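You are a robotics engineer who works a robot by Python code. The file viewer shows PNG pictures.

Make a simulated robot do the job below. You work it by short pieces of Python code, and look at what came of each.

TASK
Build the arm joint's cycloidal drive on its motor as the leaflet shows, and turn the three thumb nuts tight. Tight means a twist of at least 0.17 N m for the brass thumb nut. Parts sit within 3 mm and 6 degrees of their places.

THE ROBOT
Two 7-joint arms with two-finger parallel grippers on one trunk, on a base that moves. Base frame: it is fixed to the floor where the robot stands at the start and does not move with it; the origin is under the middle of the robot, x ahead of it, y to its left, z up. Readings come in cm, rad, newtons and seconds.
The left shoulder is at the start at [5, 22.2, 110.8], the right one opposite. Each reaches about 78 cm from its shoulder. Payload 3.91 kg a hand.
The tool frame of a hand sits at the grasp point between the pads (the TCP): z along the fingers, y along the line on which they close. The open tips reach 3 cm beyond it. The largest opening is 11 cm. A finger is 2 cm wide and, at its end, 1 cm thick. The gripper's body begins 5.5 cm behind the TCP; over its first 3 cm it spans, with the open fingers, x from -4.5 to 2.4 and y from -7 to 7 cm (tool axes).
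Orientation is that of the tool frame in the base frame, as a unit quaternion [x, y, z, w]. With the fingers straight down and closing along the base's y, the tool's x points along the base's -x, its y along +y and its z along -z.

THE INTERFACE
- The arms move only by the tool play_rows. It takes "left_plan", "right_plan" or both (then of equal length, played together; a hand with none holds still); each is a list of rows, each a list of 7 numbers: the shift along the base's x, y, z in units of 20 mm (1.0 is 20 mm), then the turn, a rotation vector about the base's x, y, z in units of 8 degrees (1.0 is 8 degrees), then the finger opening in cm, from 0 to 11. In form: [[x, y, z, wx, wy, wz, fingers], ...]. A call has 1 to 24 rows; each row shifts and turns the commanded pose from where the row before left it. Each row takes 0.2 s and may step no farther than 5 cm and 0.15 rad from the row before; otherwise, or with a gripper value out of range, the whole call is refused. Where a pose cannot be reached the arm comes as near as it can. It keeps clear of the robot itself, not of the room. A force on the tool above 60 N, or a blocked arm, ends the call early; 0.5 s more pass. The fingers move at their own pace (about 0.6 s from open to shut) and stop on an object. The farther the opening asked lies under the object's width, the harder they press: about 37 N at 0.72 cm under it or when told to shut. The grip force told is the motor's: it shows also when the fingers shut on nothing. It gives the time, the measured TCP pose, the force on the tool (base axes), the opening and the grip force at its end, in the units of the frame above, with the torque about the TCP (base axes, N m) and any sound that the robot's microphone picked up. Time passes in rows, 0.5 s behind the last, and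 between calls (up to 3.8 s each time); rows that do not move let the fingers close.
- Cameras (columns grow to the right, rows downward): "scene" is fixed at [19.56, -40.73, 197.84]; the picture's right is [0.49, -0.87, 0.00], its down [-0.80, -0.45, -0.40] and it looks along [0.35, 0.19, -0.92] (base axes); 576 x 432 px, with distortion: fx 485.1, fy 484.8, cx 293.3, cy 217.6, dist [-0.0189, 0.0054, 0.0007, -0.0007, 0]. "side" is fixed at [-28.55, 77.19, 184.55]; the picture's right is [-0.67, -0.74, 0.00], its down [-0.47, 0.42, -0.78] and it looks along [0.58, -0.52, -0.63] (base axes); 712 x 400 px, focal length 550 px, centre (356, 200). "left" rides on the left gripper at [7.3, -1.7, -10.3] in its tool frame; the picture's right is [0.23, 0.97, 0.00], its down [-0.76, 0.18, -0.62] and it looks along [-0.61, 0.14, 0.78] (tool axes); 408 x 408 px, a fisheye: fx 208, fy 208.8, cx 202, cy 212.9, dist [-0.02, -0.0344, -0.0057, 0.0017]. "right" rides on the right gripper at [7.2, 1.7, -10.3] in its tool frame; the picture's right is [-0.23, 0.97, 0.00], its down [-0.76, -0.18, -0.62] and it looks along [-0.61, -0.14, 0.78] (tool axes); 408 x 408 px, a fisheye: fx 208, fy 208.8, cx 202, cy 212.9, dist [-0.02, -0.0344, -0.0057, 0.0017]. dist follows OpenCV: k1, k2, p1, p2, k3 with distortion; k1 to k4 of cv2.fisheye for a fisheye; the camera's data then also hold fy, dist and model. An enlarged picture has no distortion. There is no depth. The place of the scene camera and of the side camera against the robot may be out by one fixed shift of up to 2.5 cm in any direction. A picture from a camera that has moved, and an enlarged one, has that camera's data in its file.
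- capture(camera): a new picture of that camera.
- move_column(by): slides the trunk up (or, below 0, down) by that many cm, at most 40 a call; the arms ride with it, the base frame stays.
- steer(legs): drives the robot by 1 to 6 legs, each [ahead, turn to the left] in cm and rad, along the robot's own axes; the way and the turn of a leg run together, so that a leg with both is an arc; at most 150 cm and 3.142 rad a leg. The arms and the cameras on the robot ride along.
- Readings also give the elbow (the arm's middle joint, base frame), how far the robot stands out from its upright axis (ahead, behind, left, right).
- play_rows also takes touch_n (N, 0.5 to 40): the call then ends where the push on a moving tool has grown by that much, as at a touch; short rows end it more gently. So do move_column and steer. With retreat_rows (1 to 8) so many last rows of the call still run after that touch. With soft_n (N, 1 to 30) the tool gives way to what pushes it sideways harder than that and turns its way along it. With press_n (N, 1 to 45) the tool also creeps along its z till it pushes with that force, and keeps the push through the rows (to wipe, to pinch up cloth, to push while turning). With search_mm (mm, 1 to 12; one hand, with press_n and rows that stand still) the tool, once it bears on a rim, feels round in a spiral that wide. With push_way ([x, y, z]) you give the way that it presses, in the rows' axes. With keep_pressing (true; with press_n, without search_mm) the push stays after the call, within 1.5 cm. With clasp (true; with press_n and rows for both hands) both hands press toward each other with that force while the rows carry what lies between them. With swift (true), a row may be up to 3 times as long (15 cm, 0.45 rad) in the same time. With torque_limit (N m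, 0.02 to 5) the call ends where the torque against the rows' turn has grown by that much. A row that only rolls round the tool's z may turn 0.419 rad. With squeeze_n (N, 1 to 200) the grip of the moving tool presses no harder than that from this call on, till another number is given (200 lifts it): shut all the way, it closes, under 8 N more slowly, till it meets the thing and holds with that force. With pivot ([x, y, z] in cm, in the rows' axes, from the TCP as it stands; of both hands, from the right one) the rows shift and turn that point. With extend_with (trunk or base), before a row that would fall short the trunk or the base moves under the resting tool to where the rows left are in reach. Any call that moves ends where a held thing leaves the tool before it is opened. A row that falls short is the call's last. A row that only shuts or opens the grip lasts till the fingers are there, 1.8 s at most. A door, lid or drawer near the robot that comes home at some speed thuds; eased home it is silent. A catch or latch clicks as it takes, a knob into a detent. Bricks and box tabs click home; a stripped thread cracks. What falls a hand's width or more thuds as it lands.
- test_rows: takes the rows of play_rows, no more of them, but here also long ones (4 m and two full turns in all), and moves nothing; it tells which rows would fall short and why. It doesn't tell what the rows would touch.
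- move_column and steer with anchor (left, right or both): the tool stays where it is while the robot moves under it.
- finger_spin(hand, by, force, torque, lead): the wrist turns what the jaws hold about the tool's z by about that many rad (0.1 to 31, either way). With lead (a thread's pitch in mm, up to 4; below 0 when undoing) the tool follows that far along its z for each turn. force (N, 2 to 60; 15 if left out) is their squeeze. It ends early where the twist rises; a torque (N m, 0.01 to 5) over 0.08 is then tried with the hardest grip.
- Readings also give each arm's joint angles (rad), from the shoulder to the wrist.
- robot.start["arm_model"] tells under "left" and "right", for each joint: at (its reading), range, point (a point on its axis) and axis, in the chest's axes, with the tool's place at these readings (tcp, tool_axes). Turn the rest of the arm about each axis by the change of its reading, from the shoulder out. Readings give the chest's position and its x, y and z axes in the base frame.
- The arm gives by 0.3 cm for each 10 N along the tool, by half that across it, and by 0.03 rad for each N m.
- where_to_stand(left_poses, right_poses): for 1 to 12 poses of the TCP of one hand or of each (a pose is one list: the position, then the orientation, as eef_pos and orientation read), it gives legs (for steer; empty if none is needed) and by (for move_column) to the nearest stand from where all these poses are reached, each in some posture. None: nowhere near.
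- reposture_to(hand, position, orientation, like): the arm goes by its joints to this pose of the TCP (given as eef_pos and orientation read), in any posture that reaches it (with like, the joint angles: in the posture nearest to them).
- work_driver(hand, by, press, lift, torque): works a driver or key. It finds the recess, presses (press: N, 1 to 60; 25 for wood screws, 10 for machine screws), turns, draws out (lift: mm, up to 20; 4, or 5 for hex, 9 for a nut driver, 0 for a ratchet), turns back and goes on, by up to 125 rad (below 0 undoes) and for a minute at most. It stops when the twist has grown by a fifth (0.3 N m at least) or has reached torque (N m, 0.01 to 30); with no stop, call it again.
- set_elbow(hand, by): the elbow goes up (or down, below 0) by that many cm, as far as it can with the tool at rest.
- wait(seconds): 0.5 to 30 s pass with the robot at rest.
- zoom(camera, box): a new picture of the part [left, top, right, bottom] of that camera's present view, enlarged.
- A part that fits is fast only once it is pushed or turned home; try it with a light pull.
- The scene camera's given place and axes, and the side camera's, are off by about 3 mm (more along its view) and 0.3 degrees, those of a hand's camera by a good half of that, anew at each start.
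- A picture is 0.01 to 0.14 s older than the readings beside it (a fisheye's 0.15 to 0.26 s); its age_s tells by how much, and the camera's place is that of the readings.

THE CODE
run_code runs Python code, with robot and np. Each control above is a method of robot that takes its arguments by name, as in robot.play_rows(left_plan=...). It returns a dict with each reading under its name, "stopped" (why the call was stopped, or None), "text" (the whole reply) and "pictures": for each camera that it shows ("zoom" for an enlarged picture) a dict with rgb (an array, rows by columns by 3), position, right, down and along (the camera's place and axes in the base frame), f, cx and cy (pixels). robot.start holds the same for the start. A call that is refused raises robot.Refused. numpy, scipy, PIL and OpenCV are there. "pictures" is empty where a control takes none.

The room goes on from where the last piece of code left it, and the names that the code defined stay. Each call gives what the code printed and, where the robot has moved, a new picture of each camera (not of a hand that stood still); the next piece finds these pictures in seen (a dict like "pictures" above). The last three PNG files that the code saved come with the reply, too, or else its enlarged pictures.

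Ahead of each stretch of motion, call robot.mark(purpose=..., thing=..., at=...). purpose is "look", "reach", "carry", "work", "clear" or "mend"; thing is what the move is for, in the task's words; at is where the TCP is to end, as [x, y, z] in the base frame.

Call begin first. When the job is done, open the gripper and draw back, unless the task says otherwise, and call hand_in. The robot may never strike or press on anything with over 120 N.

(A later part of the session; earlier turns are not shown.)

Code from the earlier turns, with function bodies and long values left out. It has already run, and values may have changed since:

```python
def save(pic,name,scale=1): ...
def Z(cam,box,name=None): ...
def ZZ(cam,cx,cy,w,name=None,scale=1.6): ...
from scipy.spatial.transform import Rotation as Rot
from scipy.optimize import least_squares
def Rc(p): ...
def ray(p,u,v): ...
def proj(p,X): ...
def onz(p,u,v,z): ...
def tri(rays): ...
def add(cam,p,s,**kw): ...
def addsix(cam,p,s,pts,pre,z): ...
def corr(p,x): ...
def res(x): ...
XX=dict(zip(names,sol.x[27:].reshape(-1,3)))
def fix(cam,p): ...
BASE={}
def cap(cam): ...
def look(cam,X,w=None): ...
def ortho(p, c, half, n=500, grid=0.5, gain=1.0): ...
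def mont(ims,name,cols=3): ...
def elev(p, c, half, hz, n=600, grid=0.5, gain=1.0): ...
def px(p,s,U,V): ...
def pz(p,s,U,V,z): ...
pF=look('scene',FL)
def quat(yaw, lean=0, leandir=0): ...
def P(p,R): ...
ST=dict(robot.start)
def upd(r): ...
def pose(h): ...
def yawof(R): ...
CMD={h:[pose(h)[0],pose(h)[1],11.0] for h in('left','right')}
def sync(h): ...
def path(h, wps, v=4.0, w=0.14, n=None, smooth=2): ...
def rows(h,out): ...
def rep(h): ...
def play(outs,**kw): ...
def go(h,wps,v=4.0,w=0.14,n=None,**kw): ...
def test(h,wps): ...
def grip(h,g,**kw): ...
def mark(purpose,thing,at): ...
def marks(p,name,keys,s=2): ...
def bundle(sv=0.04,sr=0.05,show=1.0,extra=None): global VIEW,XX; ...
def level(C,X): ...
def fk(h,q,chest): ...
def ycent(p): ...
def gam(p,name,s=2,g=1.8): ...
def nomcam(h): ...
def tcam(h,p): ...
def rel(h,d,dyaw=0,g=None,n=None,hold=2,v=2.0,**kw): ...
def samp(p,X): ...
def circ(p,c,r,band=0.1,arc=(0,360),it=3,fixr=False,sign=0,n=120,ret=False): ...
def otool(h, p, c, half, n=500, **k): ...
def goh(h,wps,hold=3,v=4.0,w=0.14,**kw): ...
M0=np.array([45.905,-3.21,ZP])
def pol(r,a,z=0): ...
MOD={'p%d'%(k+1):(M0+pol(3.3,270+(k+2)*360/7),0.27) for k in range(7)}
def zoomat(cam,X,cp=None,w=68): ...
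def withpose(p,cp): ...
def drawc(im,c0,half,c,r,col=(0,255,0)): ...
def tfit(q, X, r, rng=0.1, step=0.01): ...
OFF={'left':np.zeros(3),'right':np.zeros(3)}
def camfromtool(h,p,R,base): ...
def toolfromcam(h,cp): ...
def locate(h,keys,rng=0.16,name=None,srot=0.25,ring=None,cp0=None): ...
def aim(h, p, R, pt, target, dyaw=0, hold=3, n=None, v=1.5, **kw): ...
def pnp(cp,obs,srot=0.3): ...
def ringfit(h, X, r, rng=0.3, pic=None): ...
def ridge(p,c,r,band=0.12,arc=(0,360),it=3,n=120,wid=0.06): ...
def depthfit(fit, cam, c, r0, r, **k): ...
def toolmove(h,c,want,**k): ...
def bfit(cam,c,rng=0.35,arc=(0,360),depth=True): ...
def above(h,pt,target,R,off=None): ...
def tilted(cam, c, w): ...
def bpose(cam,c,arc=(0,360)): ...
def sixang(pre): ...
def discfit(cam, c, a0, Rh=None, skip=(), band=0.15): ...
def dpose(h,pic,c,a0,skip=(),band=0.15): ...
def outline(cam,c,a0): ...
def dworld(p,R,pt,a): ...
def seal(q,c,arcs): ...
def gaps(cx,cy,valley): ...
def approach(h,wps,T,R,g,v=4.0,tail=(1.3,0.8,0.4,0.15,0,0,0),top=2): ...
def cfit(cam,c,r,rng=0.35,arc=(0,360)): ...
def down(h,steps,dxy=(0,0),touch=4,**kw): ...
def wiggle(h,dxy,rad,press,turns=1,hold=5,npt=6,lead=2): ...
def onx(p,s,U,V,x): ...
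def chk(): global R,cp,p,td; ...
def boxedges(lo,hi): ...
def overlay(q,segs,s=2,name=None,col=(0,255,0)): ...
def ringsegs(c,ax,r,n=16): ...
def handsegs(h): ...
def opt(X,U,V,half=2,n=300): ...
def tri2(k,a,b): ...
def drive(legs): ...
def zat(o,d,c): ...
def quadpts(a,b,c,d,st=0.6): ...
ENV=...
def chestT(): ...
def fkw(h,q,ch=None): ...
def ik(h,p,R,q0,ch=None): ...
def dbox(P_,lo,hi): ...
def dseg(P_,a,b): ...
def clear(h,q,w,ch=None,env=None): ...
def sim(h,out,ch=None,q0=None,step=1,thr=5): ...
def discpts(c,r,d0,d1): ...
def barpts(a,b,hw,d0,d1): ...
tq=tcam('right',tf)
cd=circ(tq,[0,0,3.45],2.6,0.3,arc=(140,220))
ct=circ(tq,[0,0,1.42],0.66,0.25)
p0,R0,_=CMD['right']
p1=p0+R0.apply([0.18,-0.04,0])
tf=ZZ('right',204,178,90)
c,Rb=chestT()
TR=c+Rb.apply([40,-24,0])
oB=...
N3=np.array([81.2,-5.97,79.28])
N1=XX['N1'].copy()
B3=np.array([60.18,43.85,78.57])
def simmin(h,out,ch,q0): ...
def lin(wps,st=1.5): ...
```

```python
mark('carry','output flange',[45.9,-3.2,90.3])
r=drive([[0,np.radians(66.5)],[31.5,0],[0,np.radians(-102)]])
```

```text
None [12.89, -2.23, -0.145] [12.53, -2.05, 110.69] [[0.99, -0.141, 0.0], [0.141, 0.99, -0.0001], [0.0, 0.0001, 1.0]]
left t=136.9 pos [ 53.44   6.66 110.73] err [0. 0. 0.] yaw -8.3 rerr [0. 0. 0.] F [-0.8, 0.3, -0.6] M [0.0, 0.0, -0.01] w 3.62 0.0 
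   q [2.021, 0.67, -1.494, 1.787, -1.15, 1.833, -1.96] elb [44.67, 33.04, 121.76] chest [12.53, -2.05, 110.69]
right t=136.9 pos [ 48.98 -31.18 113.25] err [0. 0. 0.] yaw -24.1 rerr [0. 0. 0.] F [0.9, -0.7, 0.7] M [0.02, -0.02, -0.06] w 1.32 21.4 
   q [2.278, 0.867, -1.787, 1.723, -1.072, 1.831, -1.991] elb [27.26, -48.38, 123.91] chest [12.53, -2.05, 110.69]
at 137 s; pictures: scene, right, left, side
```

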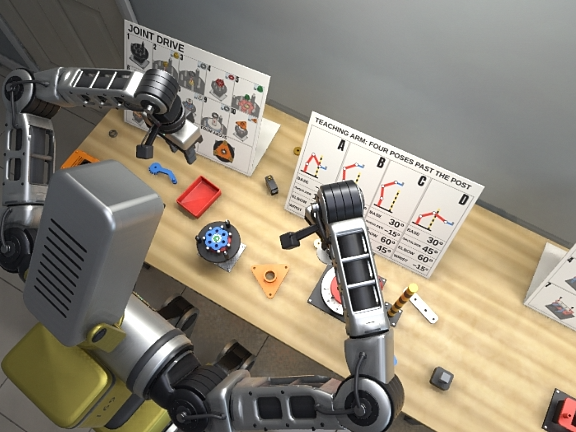

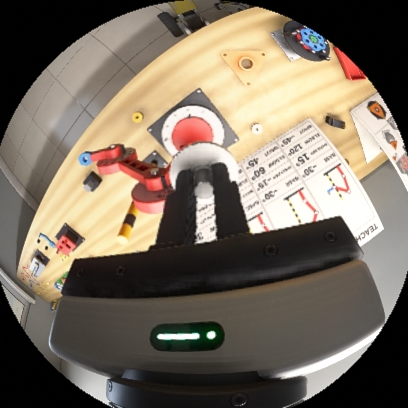

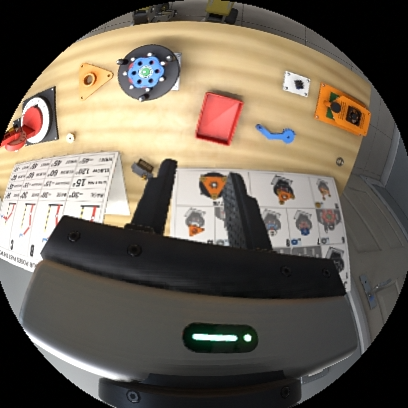

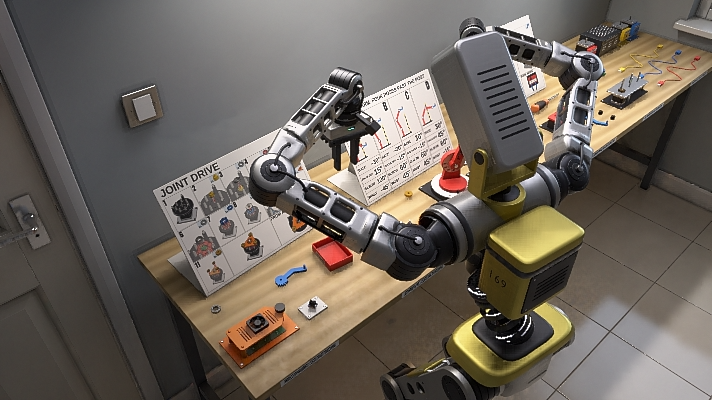

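```python
ENV['case']=np.array([[x,y,85] for x in np.arange(42,53,.7) for y in np.arange(32,49,.7)])
for h in('left','right'): CMD[h][1]=quat(yawof(CMD[h][1]))
CMD['right'][2]=0;CMD['left'][2]=3.6
for h in OFF: OFF[h]=np.zeros(3)
R1=quat(-29.9);T=M0+[0,0,-0.17+1.4+5.45]
oR=[list(CMD['right'])]*2+approach('right',[([47,-16,108],R1,0),(T+[0,-1,5],None,None)],T,R1,0,v=3.0,tail=(1.3,0.8,0.4,0.15,0,0,0,0))
RL=quat(35);TL=B3+[0,0,4.7]
oL=approach('left',[([56,30,102],quat(20),3.5),(TL+[-0.5,-1,7],RL,None)],TL,RL,3.5,tail=(1.3,0.8,0.4,0.15,0,0,0))
sim('left',oL+[[B3+[0,0,2.5],RL,3.5]],step=4);sim('right',oR,step=5)
test('left',[([56,30,102],quat(20),3.5),(TL+[-0.5,-1,7],RL,None),(B3+[0,0,2.5],None,None)])
```

```text
0 [ 53.7   8.9 109.9] yaw -6 e 0.0 elb [ 44.  35. 121.] q7 -1.97 {}
4 [ 55.2  22.7 104.7] yaw 11 e 0.0 elb [ 37.  44. 116.] q7 -2.02 {}
8 [57.6 35.5 97. ] yaw 26 e 0.0 elb [ 31.  47. 112.] q7 -2.20 {}
12 [60.  43.5 86.8] yaw 35 e 0.0 elb [ 32.  47. 111.] q7 -2.34 {'case': (4.8, 'fing')}
16 [60.2 43.8 83.7] yaw 35 e 0.0 elb [ 32.  47. 110.] q7 -2.36 {'leaf1': (3.6, 'fing'), 'case': (4.9, 'body')}
20 [60.2 43.8 83.3] yaw 35 e 0.0 elb [ 33.  47. 110.] q7 -2.36 {'leaf1': (3.4, 'fing'), 'case': (4.6, 'body')}
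21 [60.2 43.8 81.1] yaw 35 e 0.0 elb [ 33.  46. 110.] q7 -2.37 {'leaf1': (2.6, 'fing'), 'case': (3.0, 'body')}
0 [ 49.  -31.2 113.2] yaw -24 e 0.0 elb [ 27. -48. 124.] q7 -1.99 {}
5 [ 47.8 -22.1 110.1] yaw -28 e 0.0 elb [ 31. -45. 125.] q7 -1.67 {}
10 [ 46.5 -10.3 103.4] yaw -30 e 0.0 elb [ 37. -37. 126.] q7 -1.34 {}
15 [45.9 -3.2 95.4] yaw -30 e 0.0 elb [ 41. -30. 123.] q7 -1.17 {'motor': (4.6, 'fing')}
20 [45.9 -3.2 93.4] yaw -30 e 0.0 elb [ 41. -30. 123.] q7 -1.15 {'motor': (3.0, 'fing')}
23 [45.9 -3.2 93.4] yaw -30 e 0.0 elb [ 41. -30. 123.] q7 -1.15 {'motor': (3.0, 'fing')}
every row is in reach
at 137 s; pictures: scene, side
```

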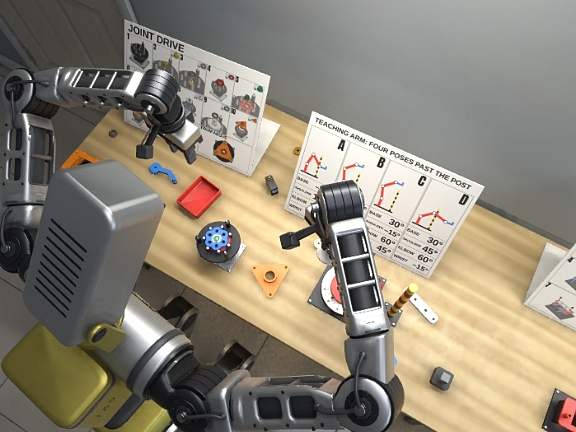

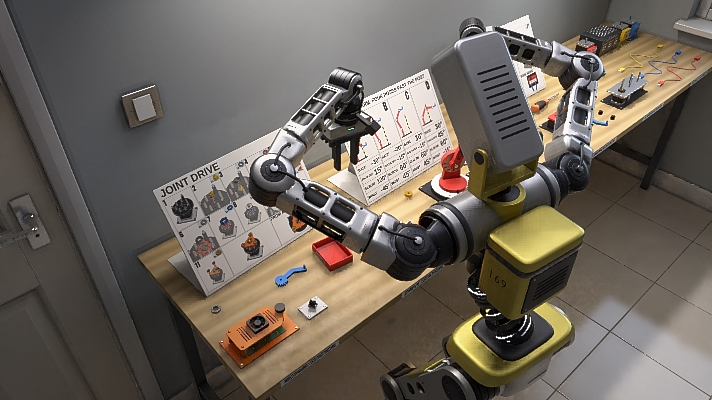

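```python
mark('carry','output flange',T)
r=play({'left':oL,'right':oR})
tb=ZZ('left',200,166,68);c,inl=bfit(tcam('left',tb),[0,0,4.7],0.5);print(c,inl)
gam(tb,'a.png',1.5,1.2)
gam(ZZ('right',204,165,150),'b.png',2.5,1.2)
save(look('side',M0+[0,0,2],70),'c.png',1.5)
```

```text
left t=141.7 pos [60.12 43.79 83.2 ] err [-0.06 -0.06 -0.07] yaw 35.2 rerr [ 0.36 -0.37  0.17] F [-0.4, 1.0, 0.6] M [0.01, 0.0, 0.0] w 3.62 0.1 
   q [1.559, 1.367, -1.854, 1.408, -1.534, 1.276, -2.347] elb [32.76, 46.64, 110.65] chest [12.48, -2.2, 111.07]
right t=141.7 pos [45.85 -3.16 93.33] err [-0.055  0.05  -0.11 ] yaw -29.8 rerr [-0.22  0.06  0.1 ] F [0.0, 0.2, -0.3] M [0.02, 0.01, 0.02] w 1.32 21.6 
   q [1.984, 0.103, -1.915, 1.859, -1.232, 1.194, -1.145] elb [41.44, -29.58, 122.34] chest [12.48, -2.2, 111.07]
stopped: None ["left joints allow a turn about the tool's z of: [0.524, -5.236]", "right joints allow a turn about the tool's z of: [4.189, -1.92]", 'stops so far: 1']
[-0.08   0.01   4.615] 1.0
at 142 s; pictures: scene, right, left, side, a.png, b.png, c.png
```

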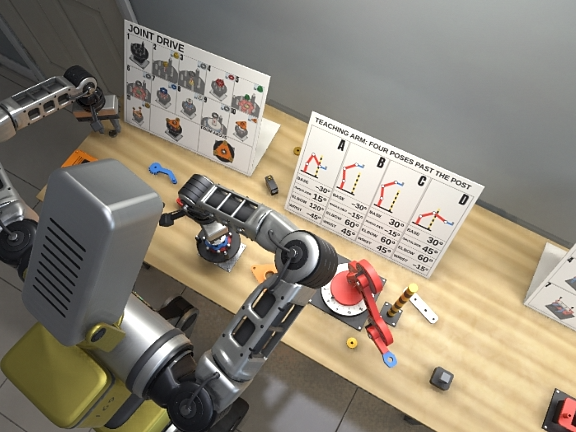

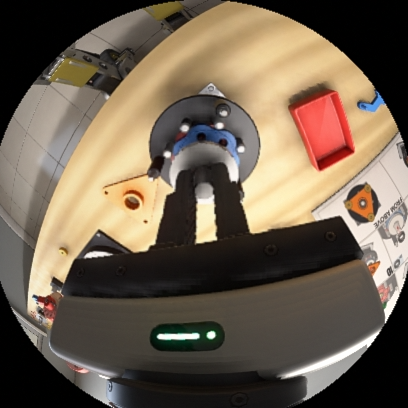

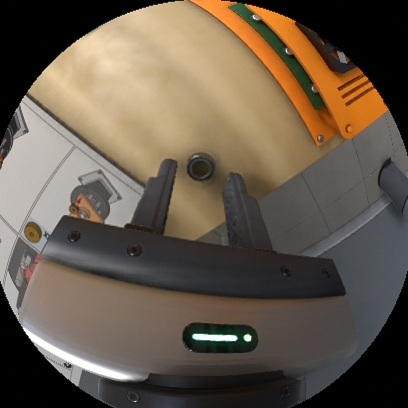

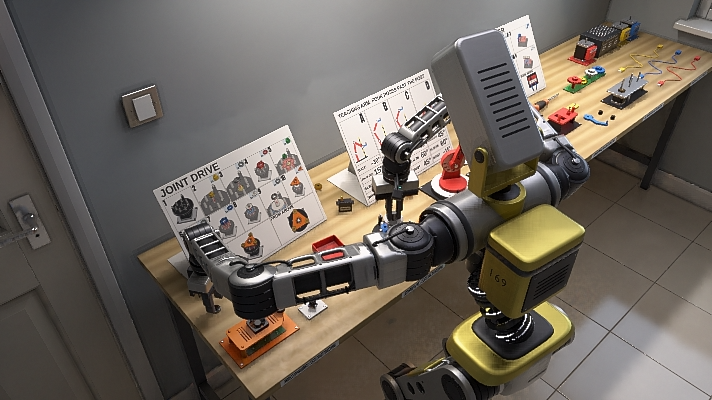

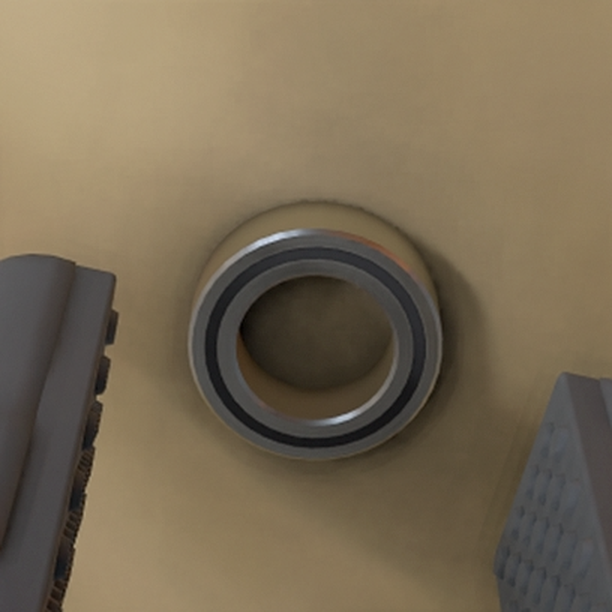

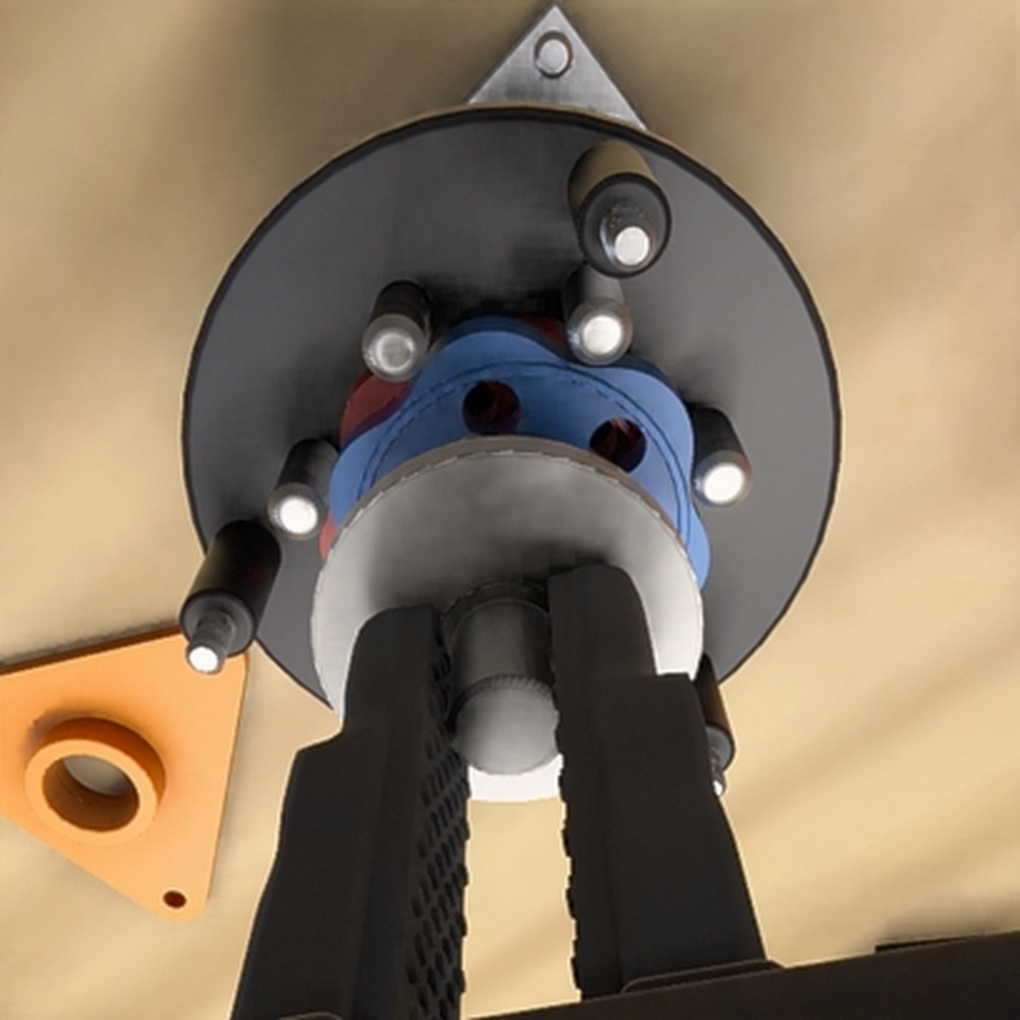

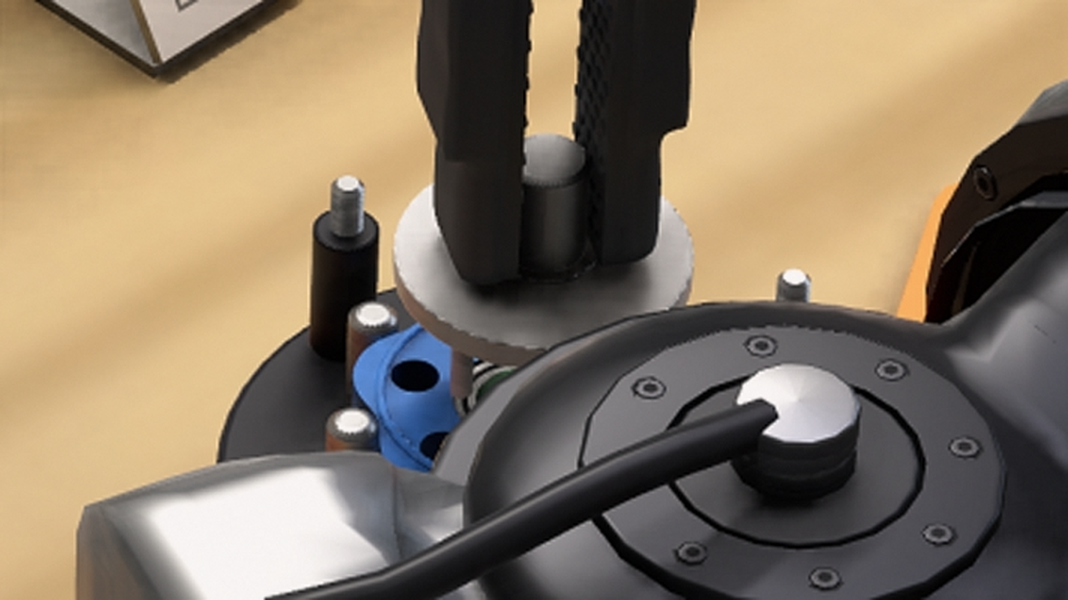

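```python
mark('reach','bearing',B3+[0,0,2.5])
r=toolmove('left',c,[0,0,2.48],g=3.0,n=4,hold=2)
tb=ZZ('left',200,180,68);c,inl=bfit(tcam('left',tb),[0,0,2.5]);print(c,inl)
assert abs(c[0])<0.28 and abs(c[1])<0.25 and 2.35<c[2]<2.64
r=grip('left',0,squeeze_n=22)
tb=ZZ('left',200,180,68);ptB,inl=bfit(tcam('left',tb),c*[1,0,1],0.2);print(ptB,inl)
assert ST['left_gripper_width']>2.1
p0=CMD['left'][0]
mark('carry','bearing',[44,17.5,91])
o=path('left',[(p0+[-0.5,-0.5,7],None,None),([55,34,92.5],quat(20),None),([44,17.5,91],quat(-12),None)])
r=play({'left':o+[o[-1]]*3})
cap('left');cpL=camfromtool('left',CMD['left'][0],CMD['left'][1],BASE['left']);print(proj(cpL,M0+[0,0,1]))
ql=zoomat('left',M0+[0,0,1],cpL,56);gam(ql,'a.png',2.8,1.3)
```

```text
left t=143.3 pos [60.25 43.68 81.25] err [ 0.01  -0.224  0.115] yaw 35.2 rerr [ 0.36 -0.37  0.17] F [-0.4, -0.3, -0.3] M [0.03, 0.0, -0.02] w 3.03 0.0 
   q [1.508, 1.346, -1.864, 1.384, -1.527, 1.216, -2.353] elb [32.95, 46.17, 110.02] chest [12.48, -2.19, 111.07]
stopped: None ["left joints allow a turn about the tool's z of: [0.524, -5.236]", 'stops so far: 1']
[-0.139  0.024  2.512] 1.0
left t=144.3 pos [60.25 43.68 81.26] err [ 0.01  -0.224  0.125] yaw 35.2 rerr [ 0.36 -0.37  0.17] F [0.4, -0.1, 0.6] M [0.02, -0.02, 0.0] w 2.3 22.1 
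   q [1.508, 1.346, -1.864, 1.384, -1.527, 1.216, -2.353] elb [32.95, 46.17, 110.02] chest [12.48, -2.2, 111.07]
stopped: None ["left joints allow a turn about the tool's z of: [0.524, -5.236]", 'stops so far: 1']
[-0.127 -0.005  2.542] 1.0
left t=147.4 pos [44.03 17.5  91.18] err [0.03 0.   0.18] yaw -11.8 rerr [ 0.18 -0.48  0.18] F [-0.4, 0.2, -1.0] M [0.02, -0.01, -0.01] w 2.3 21.4 
   q [1.744, 1.25, -1.81, 2.461, -1.604, 1.482, -1.998] elb [35.23, 44.83, 112.52] chest [12.48, -2.0, 111.25]
stopped: None ["left joints allow a turn about the tool's z of: [0.873, -4.887]", 'stops so far: 1']
[[ 20.743 199.902]]
at 147 s; pictures: scene, left, side, a.png
```

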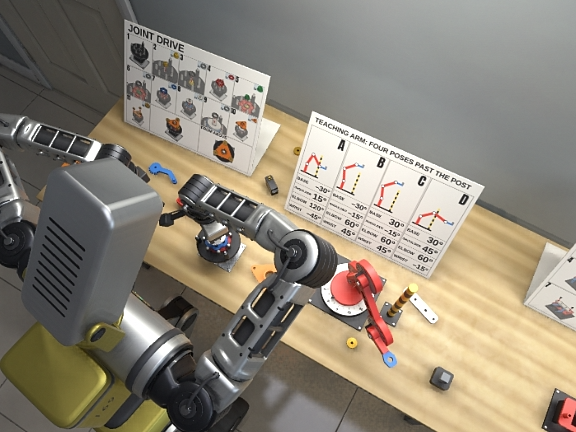

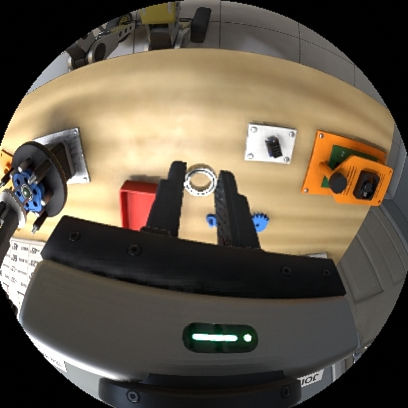

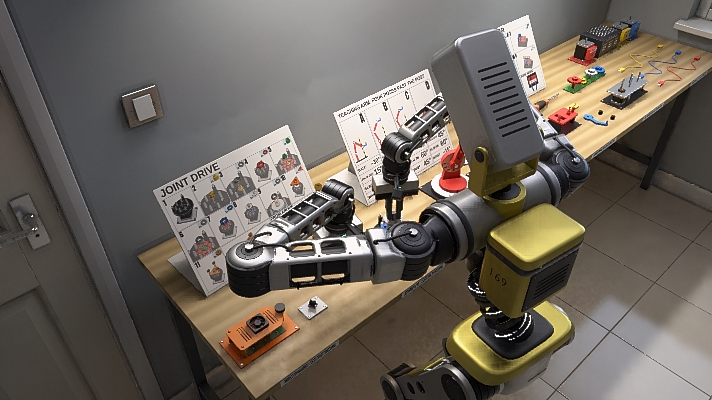

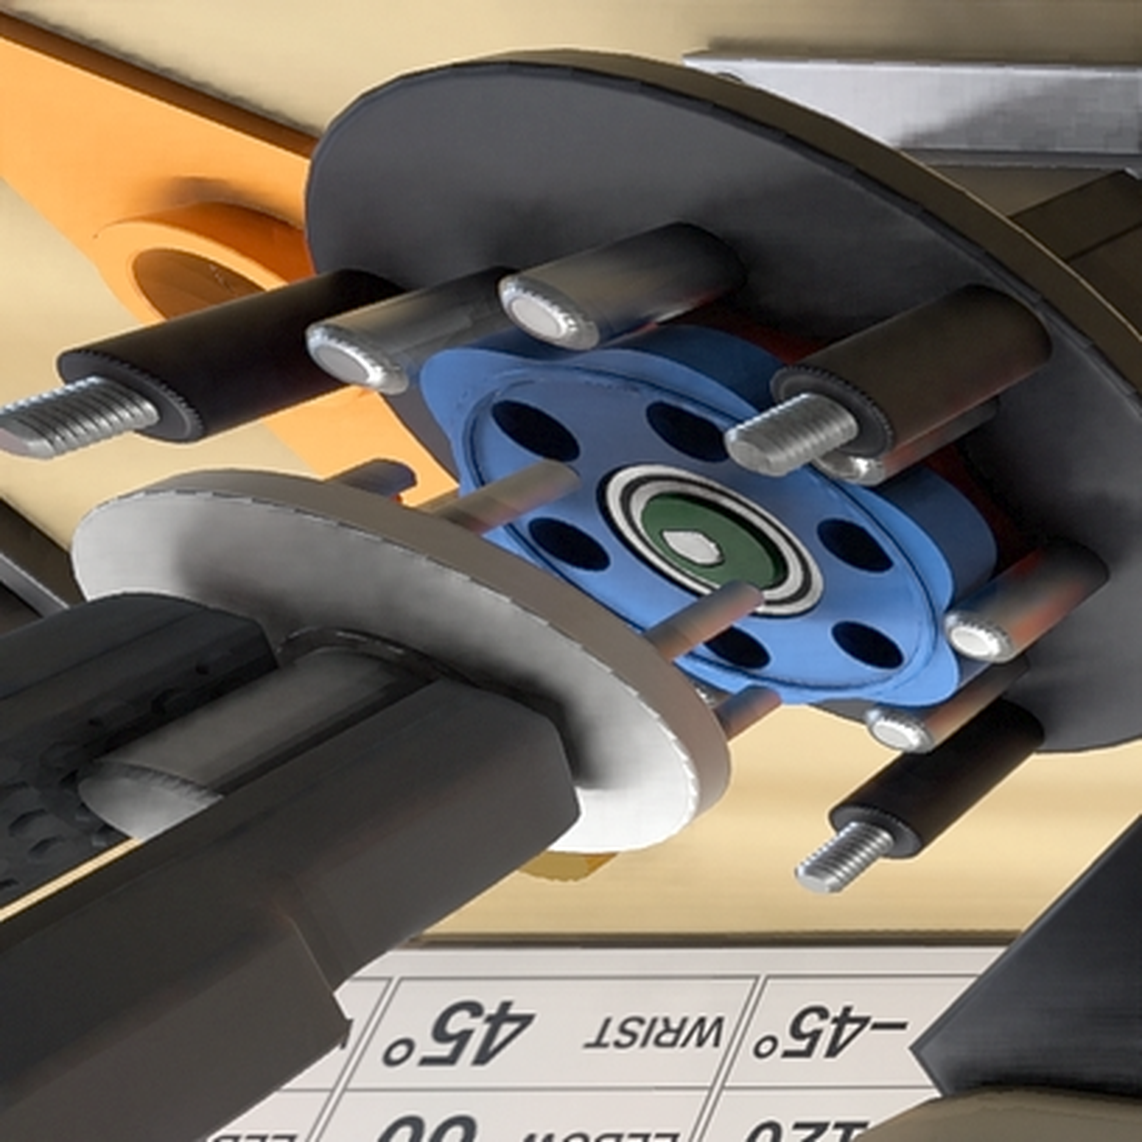

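```python
BL=M0+[0.02,0.195,-0.2]
manL={'C':(22,440),'B':(750,453),'A':(818,880),'p5':(340,363),'p4':(535,315),'p2':(974,640),'p1':(895,733)}
ob=[(MOD[k][0],ql,(U+.5)/2.8-.5,(V+.5)/2.8-.5) for k,(U,V) in manL.items()]
cpL,x,e=pnp(cpL,ob,0.3);print(x[:3],np.degrees(x[3:]),e.T)
def refineL():
    global cpL,ql
    ql=zoomat('left',M0+[0,0,0.8],cpL,56);q=withpose(ql,cpL);ob=[]
    for k in manL:
        X,r_=MOD[k];c,s=tfit(q,X,r_,0.08);ob.append((X,ql,*proj(q,c)[0]))
    cpL,x,e=pnp(cpL,ob,0.2);print('L rms',e.std());return withpose(ql,cpL)
qL=refineL()
for z in(-0.15,-0.2,-0.25):print(z,[np.round(a,3) for a in discfit(qL,M0+[0.02,0.2,z],31.1,skip=(5,),band=0.1)])
KF=['p2','p3','p4','p5','B','C']
cp,p,R=locate('right',KF,rng=0.3,name='b.png')
tf=ZZ('right',204,178,90);tq=tcam('right',tf)
def flfit(tq,c):
    # top rim (inner edge of its chamfer) on the near half, and the far silhouette
    return circ(tq,c,2.59,0.06,arc=(-100,100))
for z in(3.35,3.45,3.55):print(z,circ(tq,[0.05-(z-3.45)*.53,0,z],2.6,0.1,arc=(55,115)),circ(tq,[0.05-(z-3.45)*.53,0,z],2.6,0.1,arc=(165,195),fixr=True))
mont([elev(qL,M0+[0,0,1],3,2.2,1200,gain=1.3)],'a.png');mont([otool('right',tf,[0,0,3.45],3,900,gain=1.2)],'c.png')
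```

```text
dropped 1
[ 0.014 -0.189 -0.105] [ 0.315 -0.801  0.113] [[ 0.037 -0.007  0.585 -0.164 -0.414 -0.125]
 [-0.164  0.73  -0.27  -0.069 -0.311  0.231]]
  dropped 2
L rms 0.36176172310640015
-0.15 [array([45.907, -2.918, 86.61 ]), np.float64(30.96), np.float64(1.917), np.int64(5), np.float64(0.002)]
-0.2 [array([45.939, -2.987, 86.56 ]), np.float64(30.956), np.float64(1.923), np.int64(5), np.float64(0.002)]
-0.25 [array([45.971, -3.057, 86.51 ]), np.float64(30.957), np.float64(1.93), np.int64(5), np.float64(0.002)]
  dropped 2
  dropped 2
locate rms 0.75 max 1.33 tool [45.89  -3.336 93.181] cmd-true [0.015 0.126 0.259] rot err [0.245 0.219 0.184]
3.35 (array([-0.017,  0.023,  3.35 ]), 2.5639, 1.0) (array([ 0.018, -0.003,  3.35 ]), 2.6, 0.66)
3.45 (array([-0.07 ,  0.013,  3.45 ]), 2.5819, 1.0) (array([-0.054, -0.017,  3.45 ]), 2.6, 0.68)
3.55 (array([-0.123,  0.001,  3.55 ]), 2.6018, 1.0) (array([-0.126, -0.027,  3.55 ]), 2.6, 0.66)
at 147 s; pictures: b.png, a.png, c.png
```

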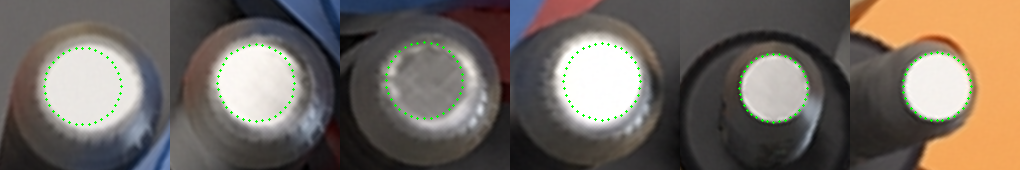

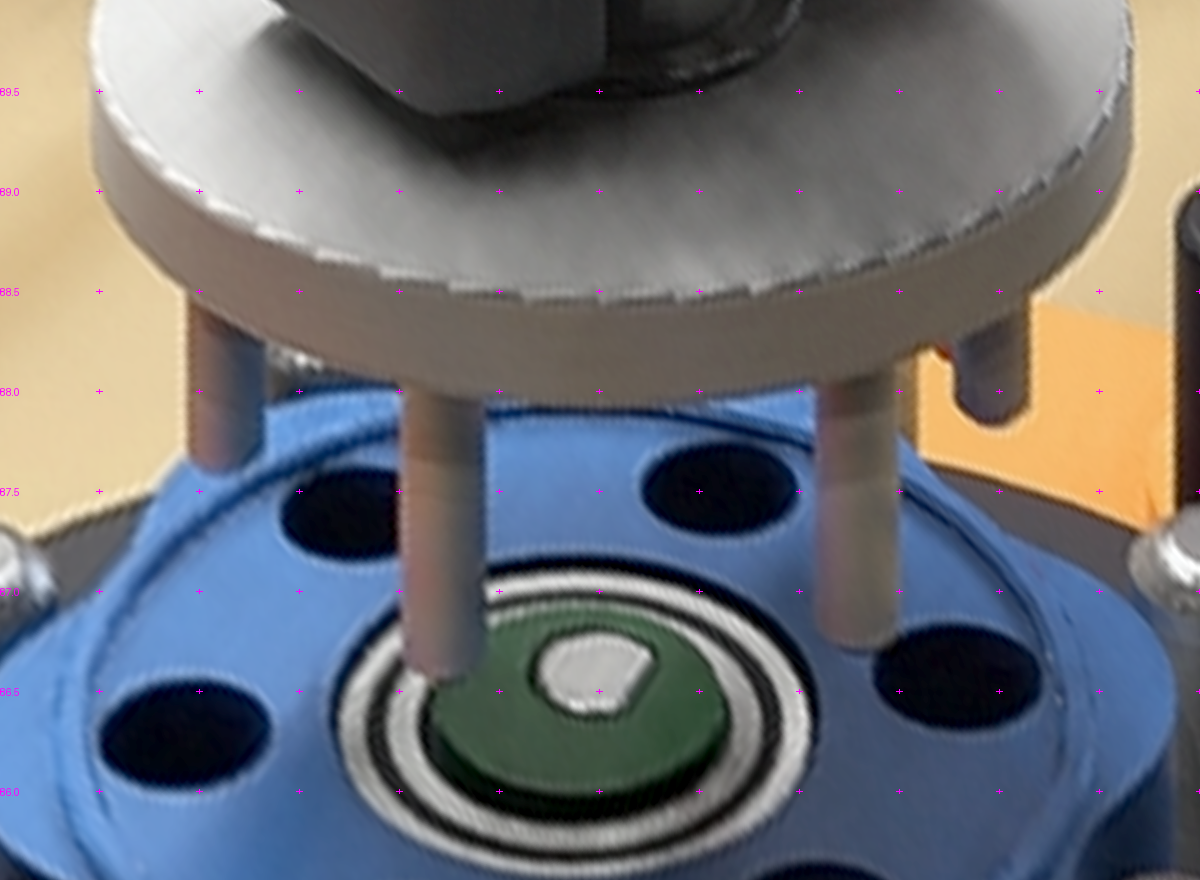

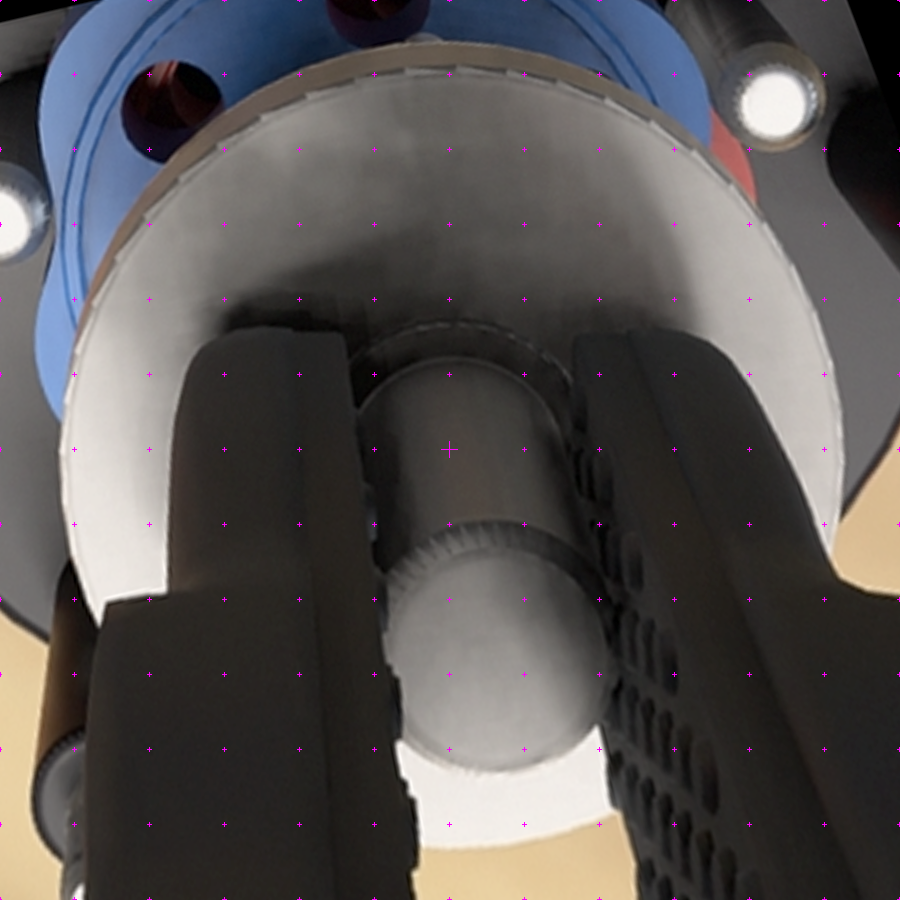

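```python
BL=M0+[0.03,0.2,-0.21]
for k in range(6): MOD['h%d'%k]=(BL+pol(1.925,31.05+60*k),0.42)
KF=['p3','p4','h1','h2','B','C']
cp,p,R=locate('right',KF,rng=0.1,name='b.png')
ptF=np.array([-0.055,-0.01,3.46]);cF=p+R.apply(ptF);print('flange by right cam',cF-M0)
def lat(q,X,c):
    # lateral coordinate of the vertical line through X in the elevation plane through c
    d=np.array(c)-q['position'];d[2]=0;L=np.linalg.norm(d);d/=L;e=np.array([d[1],-d[0],0]);v=np.array(X)-q['position'];return (v@e)*L/(v@d)
def pinsolve(q,U,ks,c0):
    f=lambda x:np.r_[[(lat(q,np.r_[x[:2],88]+pol(1.925,x[2]+60*k),M0)-(u-599.5)/200)/0.01 for u,k in zip(U,ks)],(x[:2]-c0[:2])/0.05]
    s=least_squares(f,[c0[0],c0[1],31]);return s.x[:2]-M0[:2],s.x[2],s.fun
print(pinsolve(qL,[227,444,858,992],[0,1,2,3],cF))
print('blue holes lateral',[round(lat(qL,MOD['h%d'%k][0],M0)*200+599.5) for k in range(6)],'seen: 185(h0) 957(h3) 719(h4)')
for z in(2.85,2.95,3.05):print(z,circ(qL,M0+[0,-.1,z],2.57,0.1,arc=(40,190)))
```

```text
dropped 2
  dropped 2
locate rms 0.21 max 0.39 tool [45.891 -3.266 93.262] cmd-true [0.014 0.056 0.178] rot err [-0.091  0.227 -0.013]
flange by right cam [ 0.015 -0.098  3.042]
(array([-0.036, -0.085]), np.float64(30.434653757206576), array([ 0.408,  0.527, -0.716, -0.38 , -1.004,  0.257]))
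blue holes lateral [188, 409, 824, 959, 721, 362] seen: 185(h0) 957(h3) 719(h4)
2.85 (array([45.943, -3.392, 89.61 ]), 2.663, 0.7)
2.95 (array([45.861, -3.227, 89.71 ]), 2.4551, 0.55)
3.05 (array([45.97, -3.44, 89.81]), 2.6189, 0.97)
at 147 s; pictures: b.png
```

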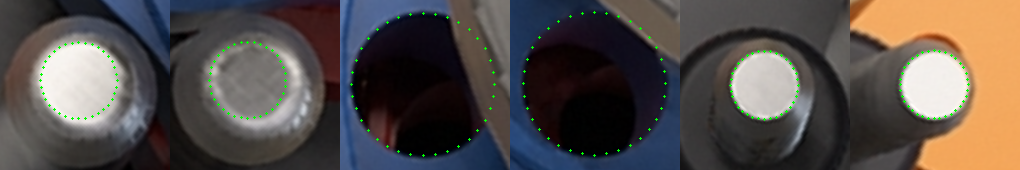

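```python
mark('carry','output flange',[45.9,-3.2,90.5])
p0,R0,_=CMD['right'];R1=Rot.from_euler('z',0.9,degrees=True)*R0;d=np.array([0.02,0.19,0])
r=play({'right':[[p0+d*a+[0,0,-z],R1,0] for a,z in((.6,0.3),(1,0.6),(1,0.85),(1,1.0),(1,1.0),(1,1.0))]})
def flcheck():
    global cp,p,R,qL
    cp,p,R=locate('right',['p2','p3','p4','p5','B','C'],rng=0.2);cF=p+R.apply(ptF);print('flange',cF-M0)
    qL=refineL();mont([elev(qL,M0+[0,0,0],3,1.5,1200,gain=1.3)],'a.png');return cF
cF=flcheck()
```

```text
right t=148.7 pos [45.84 -3.22 92.26] err [-0.085 -0.2   -0.18 ] yaw -29.1 rerr [-0.08  0.14 -0.07] F [-0.4, 0.5, -0.4] M [-0.03, 0.0, -0.01] w 1.32 21.5 
   q [1.967, 0.089, -1.939, 1.855, -1.255, 1.168, -1.15] elb [41.42, -29.46, 122.09] chest [12.48, -2.0, 111.25]
stopped: None ["right joints allow a turn about the tool's z of: [4.363, -1.92]", 'stops so far: 1']
  dropped 2
  dropped 2
locate rms 0.70 max 1.29 tool [45.894 -3.237 92.117] cmd-true [0.031 0.217 0.323] rot err [0.276 0.119 0.095]
flange [ 0.025 -0.045  1.897]
  dropped 2
L rms 0.2042011306732818
at 149 s; pictures: scene, right, side, a.png
```

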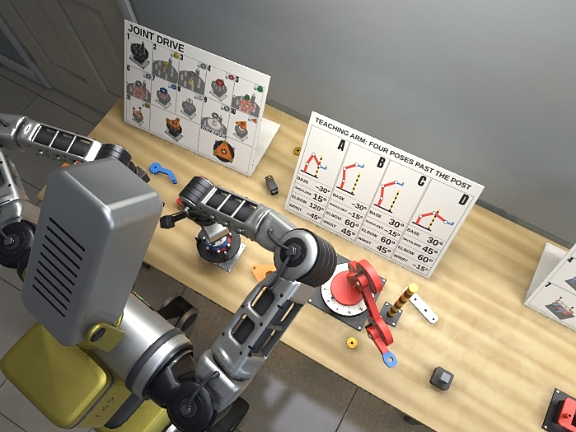

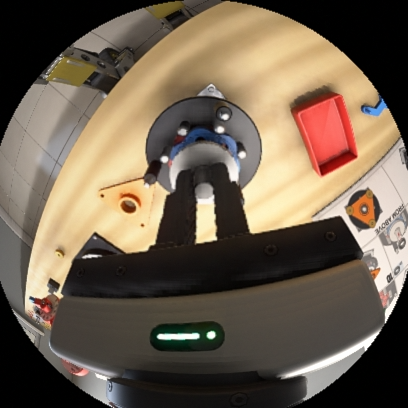

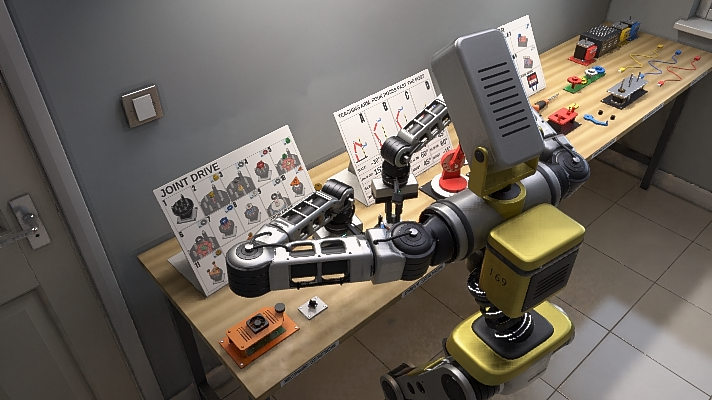

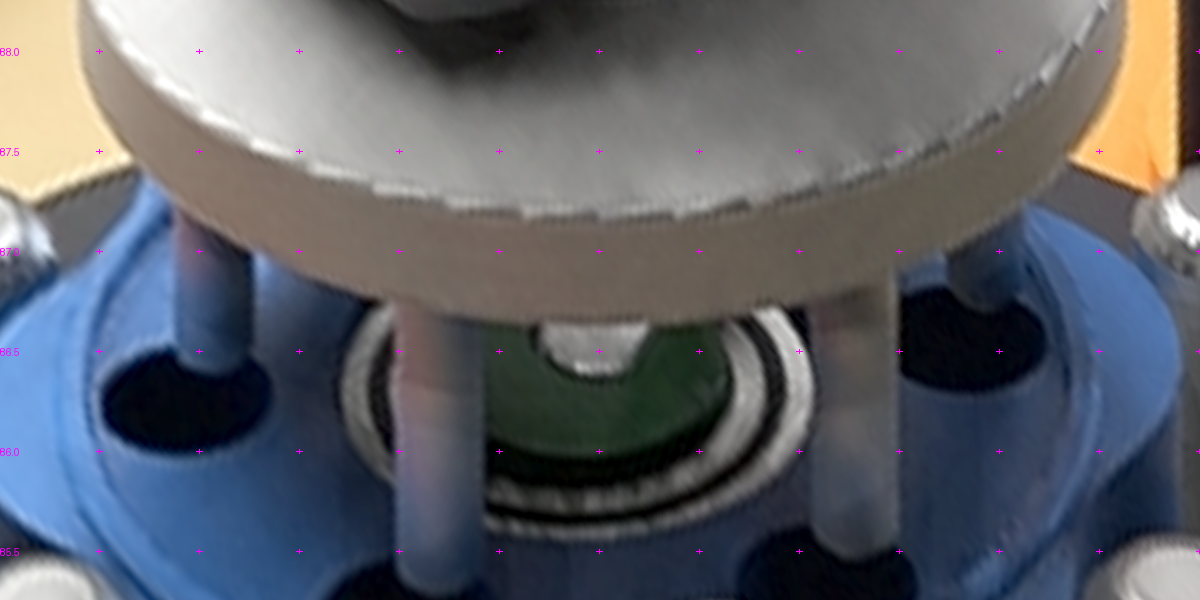

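```python
print(pinsolve(qL,[214,440,855,985],[0,1,2,3],cF))
r=down('right',[-0.03,0.0,0.08,0.12,0.15,0.2,0.15,0,0],(0.02,0.09),touch=3)
cF=flcheck()
```

```text
(array([-0.031,  0.017]), np.float64(31.2319792875486), array([ 1.642,  0.446, -0.927, -1.265, -1.123,  1.243]))
right t=150.7 pos [45.89 -2.87 91.7 ] err [-0.055  0.06  -0.07 ] yaw -29.1 rerr [-0.08  0.14 -0.07] F [0.1, 0.3, 0.2] M [-0.01, 0.02, 0.0] w 1.32 21.9 
   q [1.955, 0.079, -1.946, 1.847, -1.265, 1.161, -1.148] elb [41.83, -29.27, 121.71] chest [12.48, -2.0, 111.25]
stopped: None ["right joints allow a turn about the tool's z of: [4.363, -1.92]", 'stops so far: 1']
  dropped 2
  dropped 2
locate rms 0.43 max 0.77 tool [45.95  -2.954 91.655] cmd-true [-0.005  0.024  0.115] rot err [ 0.194 -0.015  0.127]
flange [0.089 0.232 1.435]
  dropped 2
L rms 0.14199233535596228
at 151 s; pictures: scene, right, side, a.png
```

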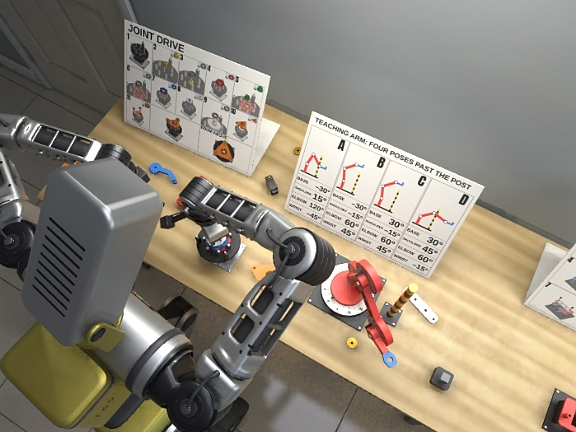

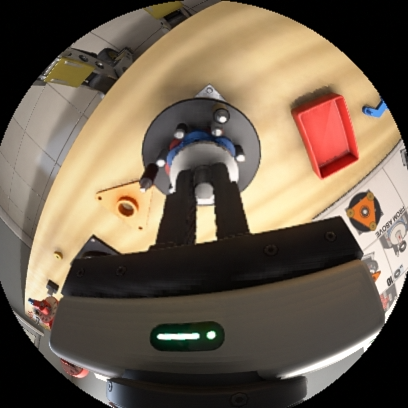

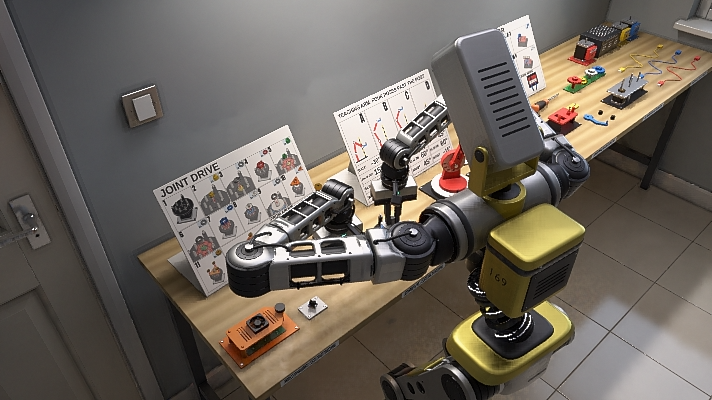

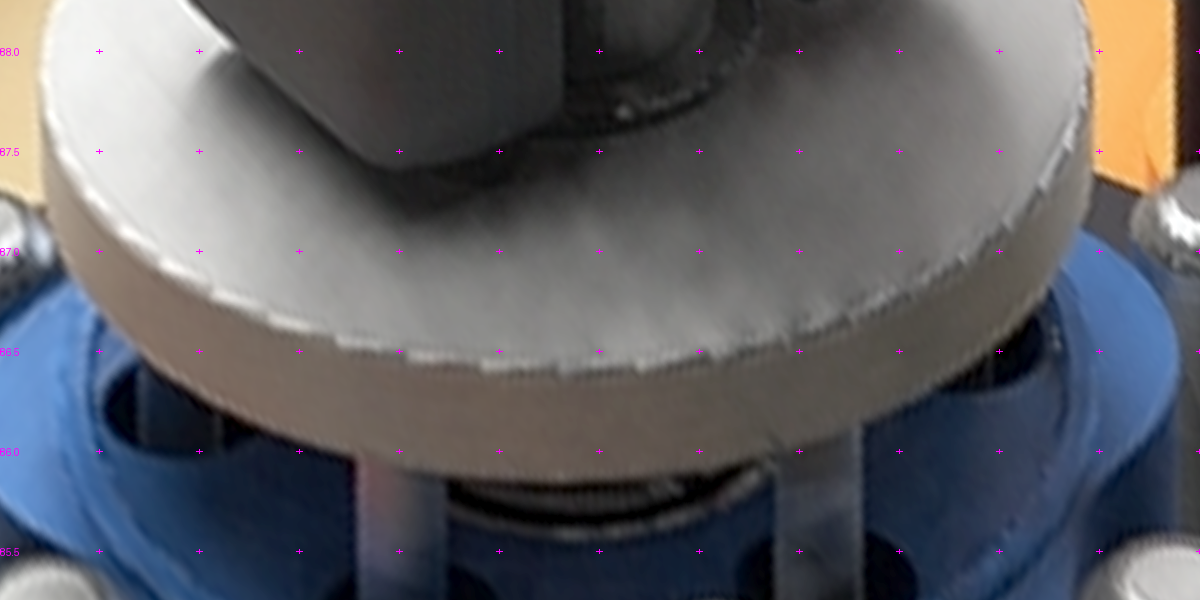

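```python
p0,R0,_=CMD['right'];d=np.array([-0.08,-0.3,0])
r=play({'right':[[p0+d*a+[0,0,-z],R0,0] for a,z in((.5,0.1),(1,0.2),(1,0.3),(1,0.3),(1,0.3),(1,0.3))]})
cF=flcheck()
```

```text
right t=152.0 pos [45.65 -3.26 91.36] err [-0.215 -0.03  -0.11 ] yaw -29.1 rerr [ 0.    0.   -0.07] F [-0.7, 0.6, -0.6] M [0.08, -0.01, -0.02] w 1.32 22.2 
   q [1.951, 0.087, -1.957, 1.862, -1.279, 1.148, -1.14] elb [41.64, -29.2, 121.7] chest [12.49, -1.99, 111.25]
stopped: None ["right joints allow a turn about the tool's z of: [4.538, -1.92]", 'stops so far: 1']
  dropped 2
  dropped 2
locate rms 0.67 max 1.21 tool [45.811 -3.266 91.148] cmd-true [0.054 0.036 0.322] rot err [-0.32   0.158 -0.19 ]
flange [-0.06  -0.111  0.928]
  dropped 3
L rms 0.3281581433539089
at 152 s; pictures: scene, right, side, a.png
```

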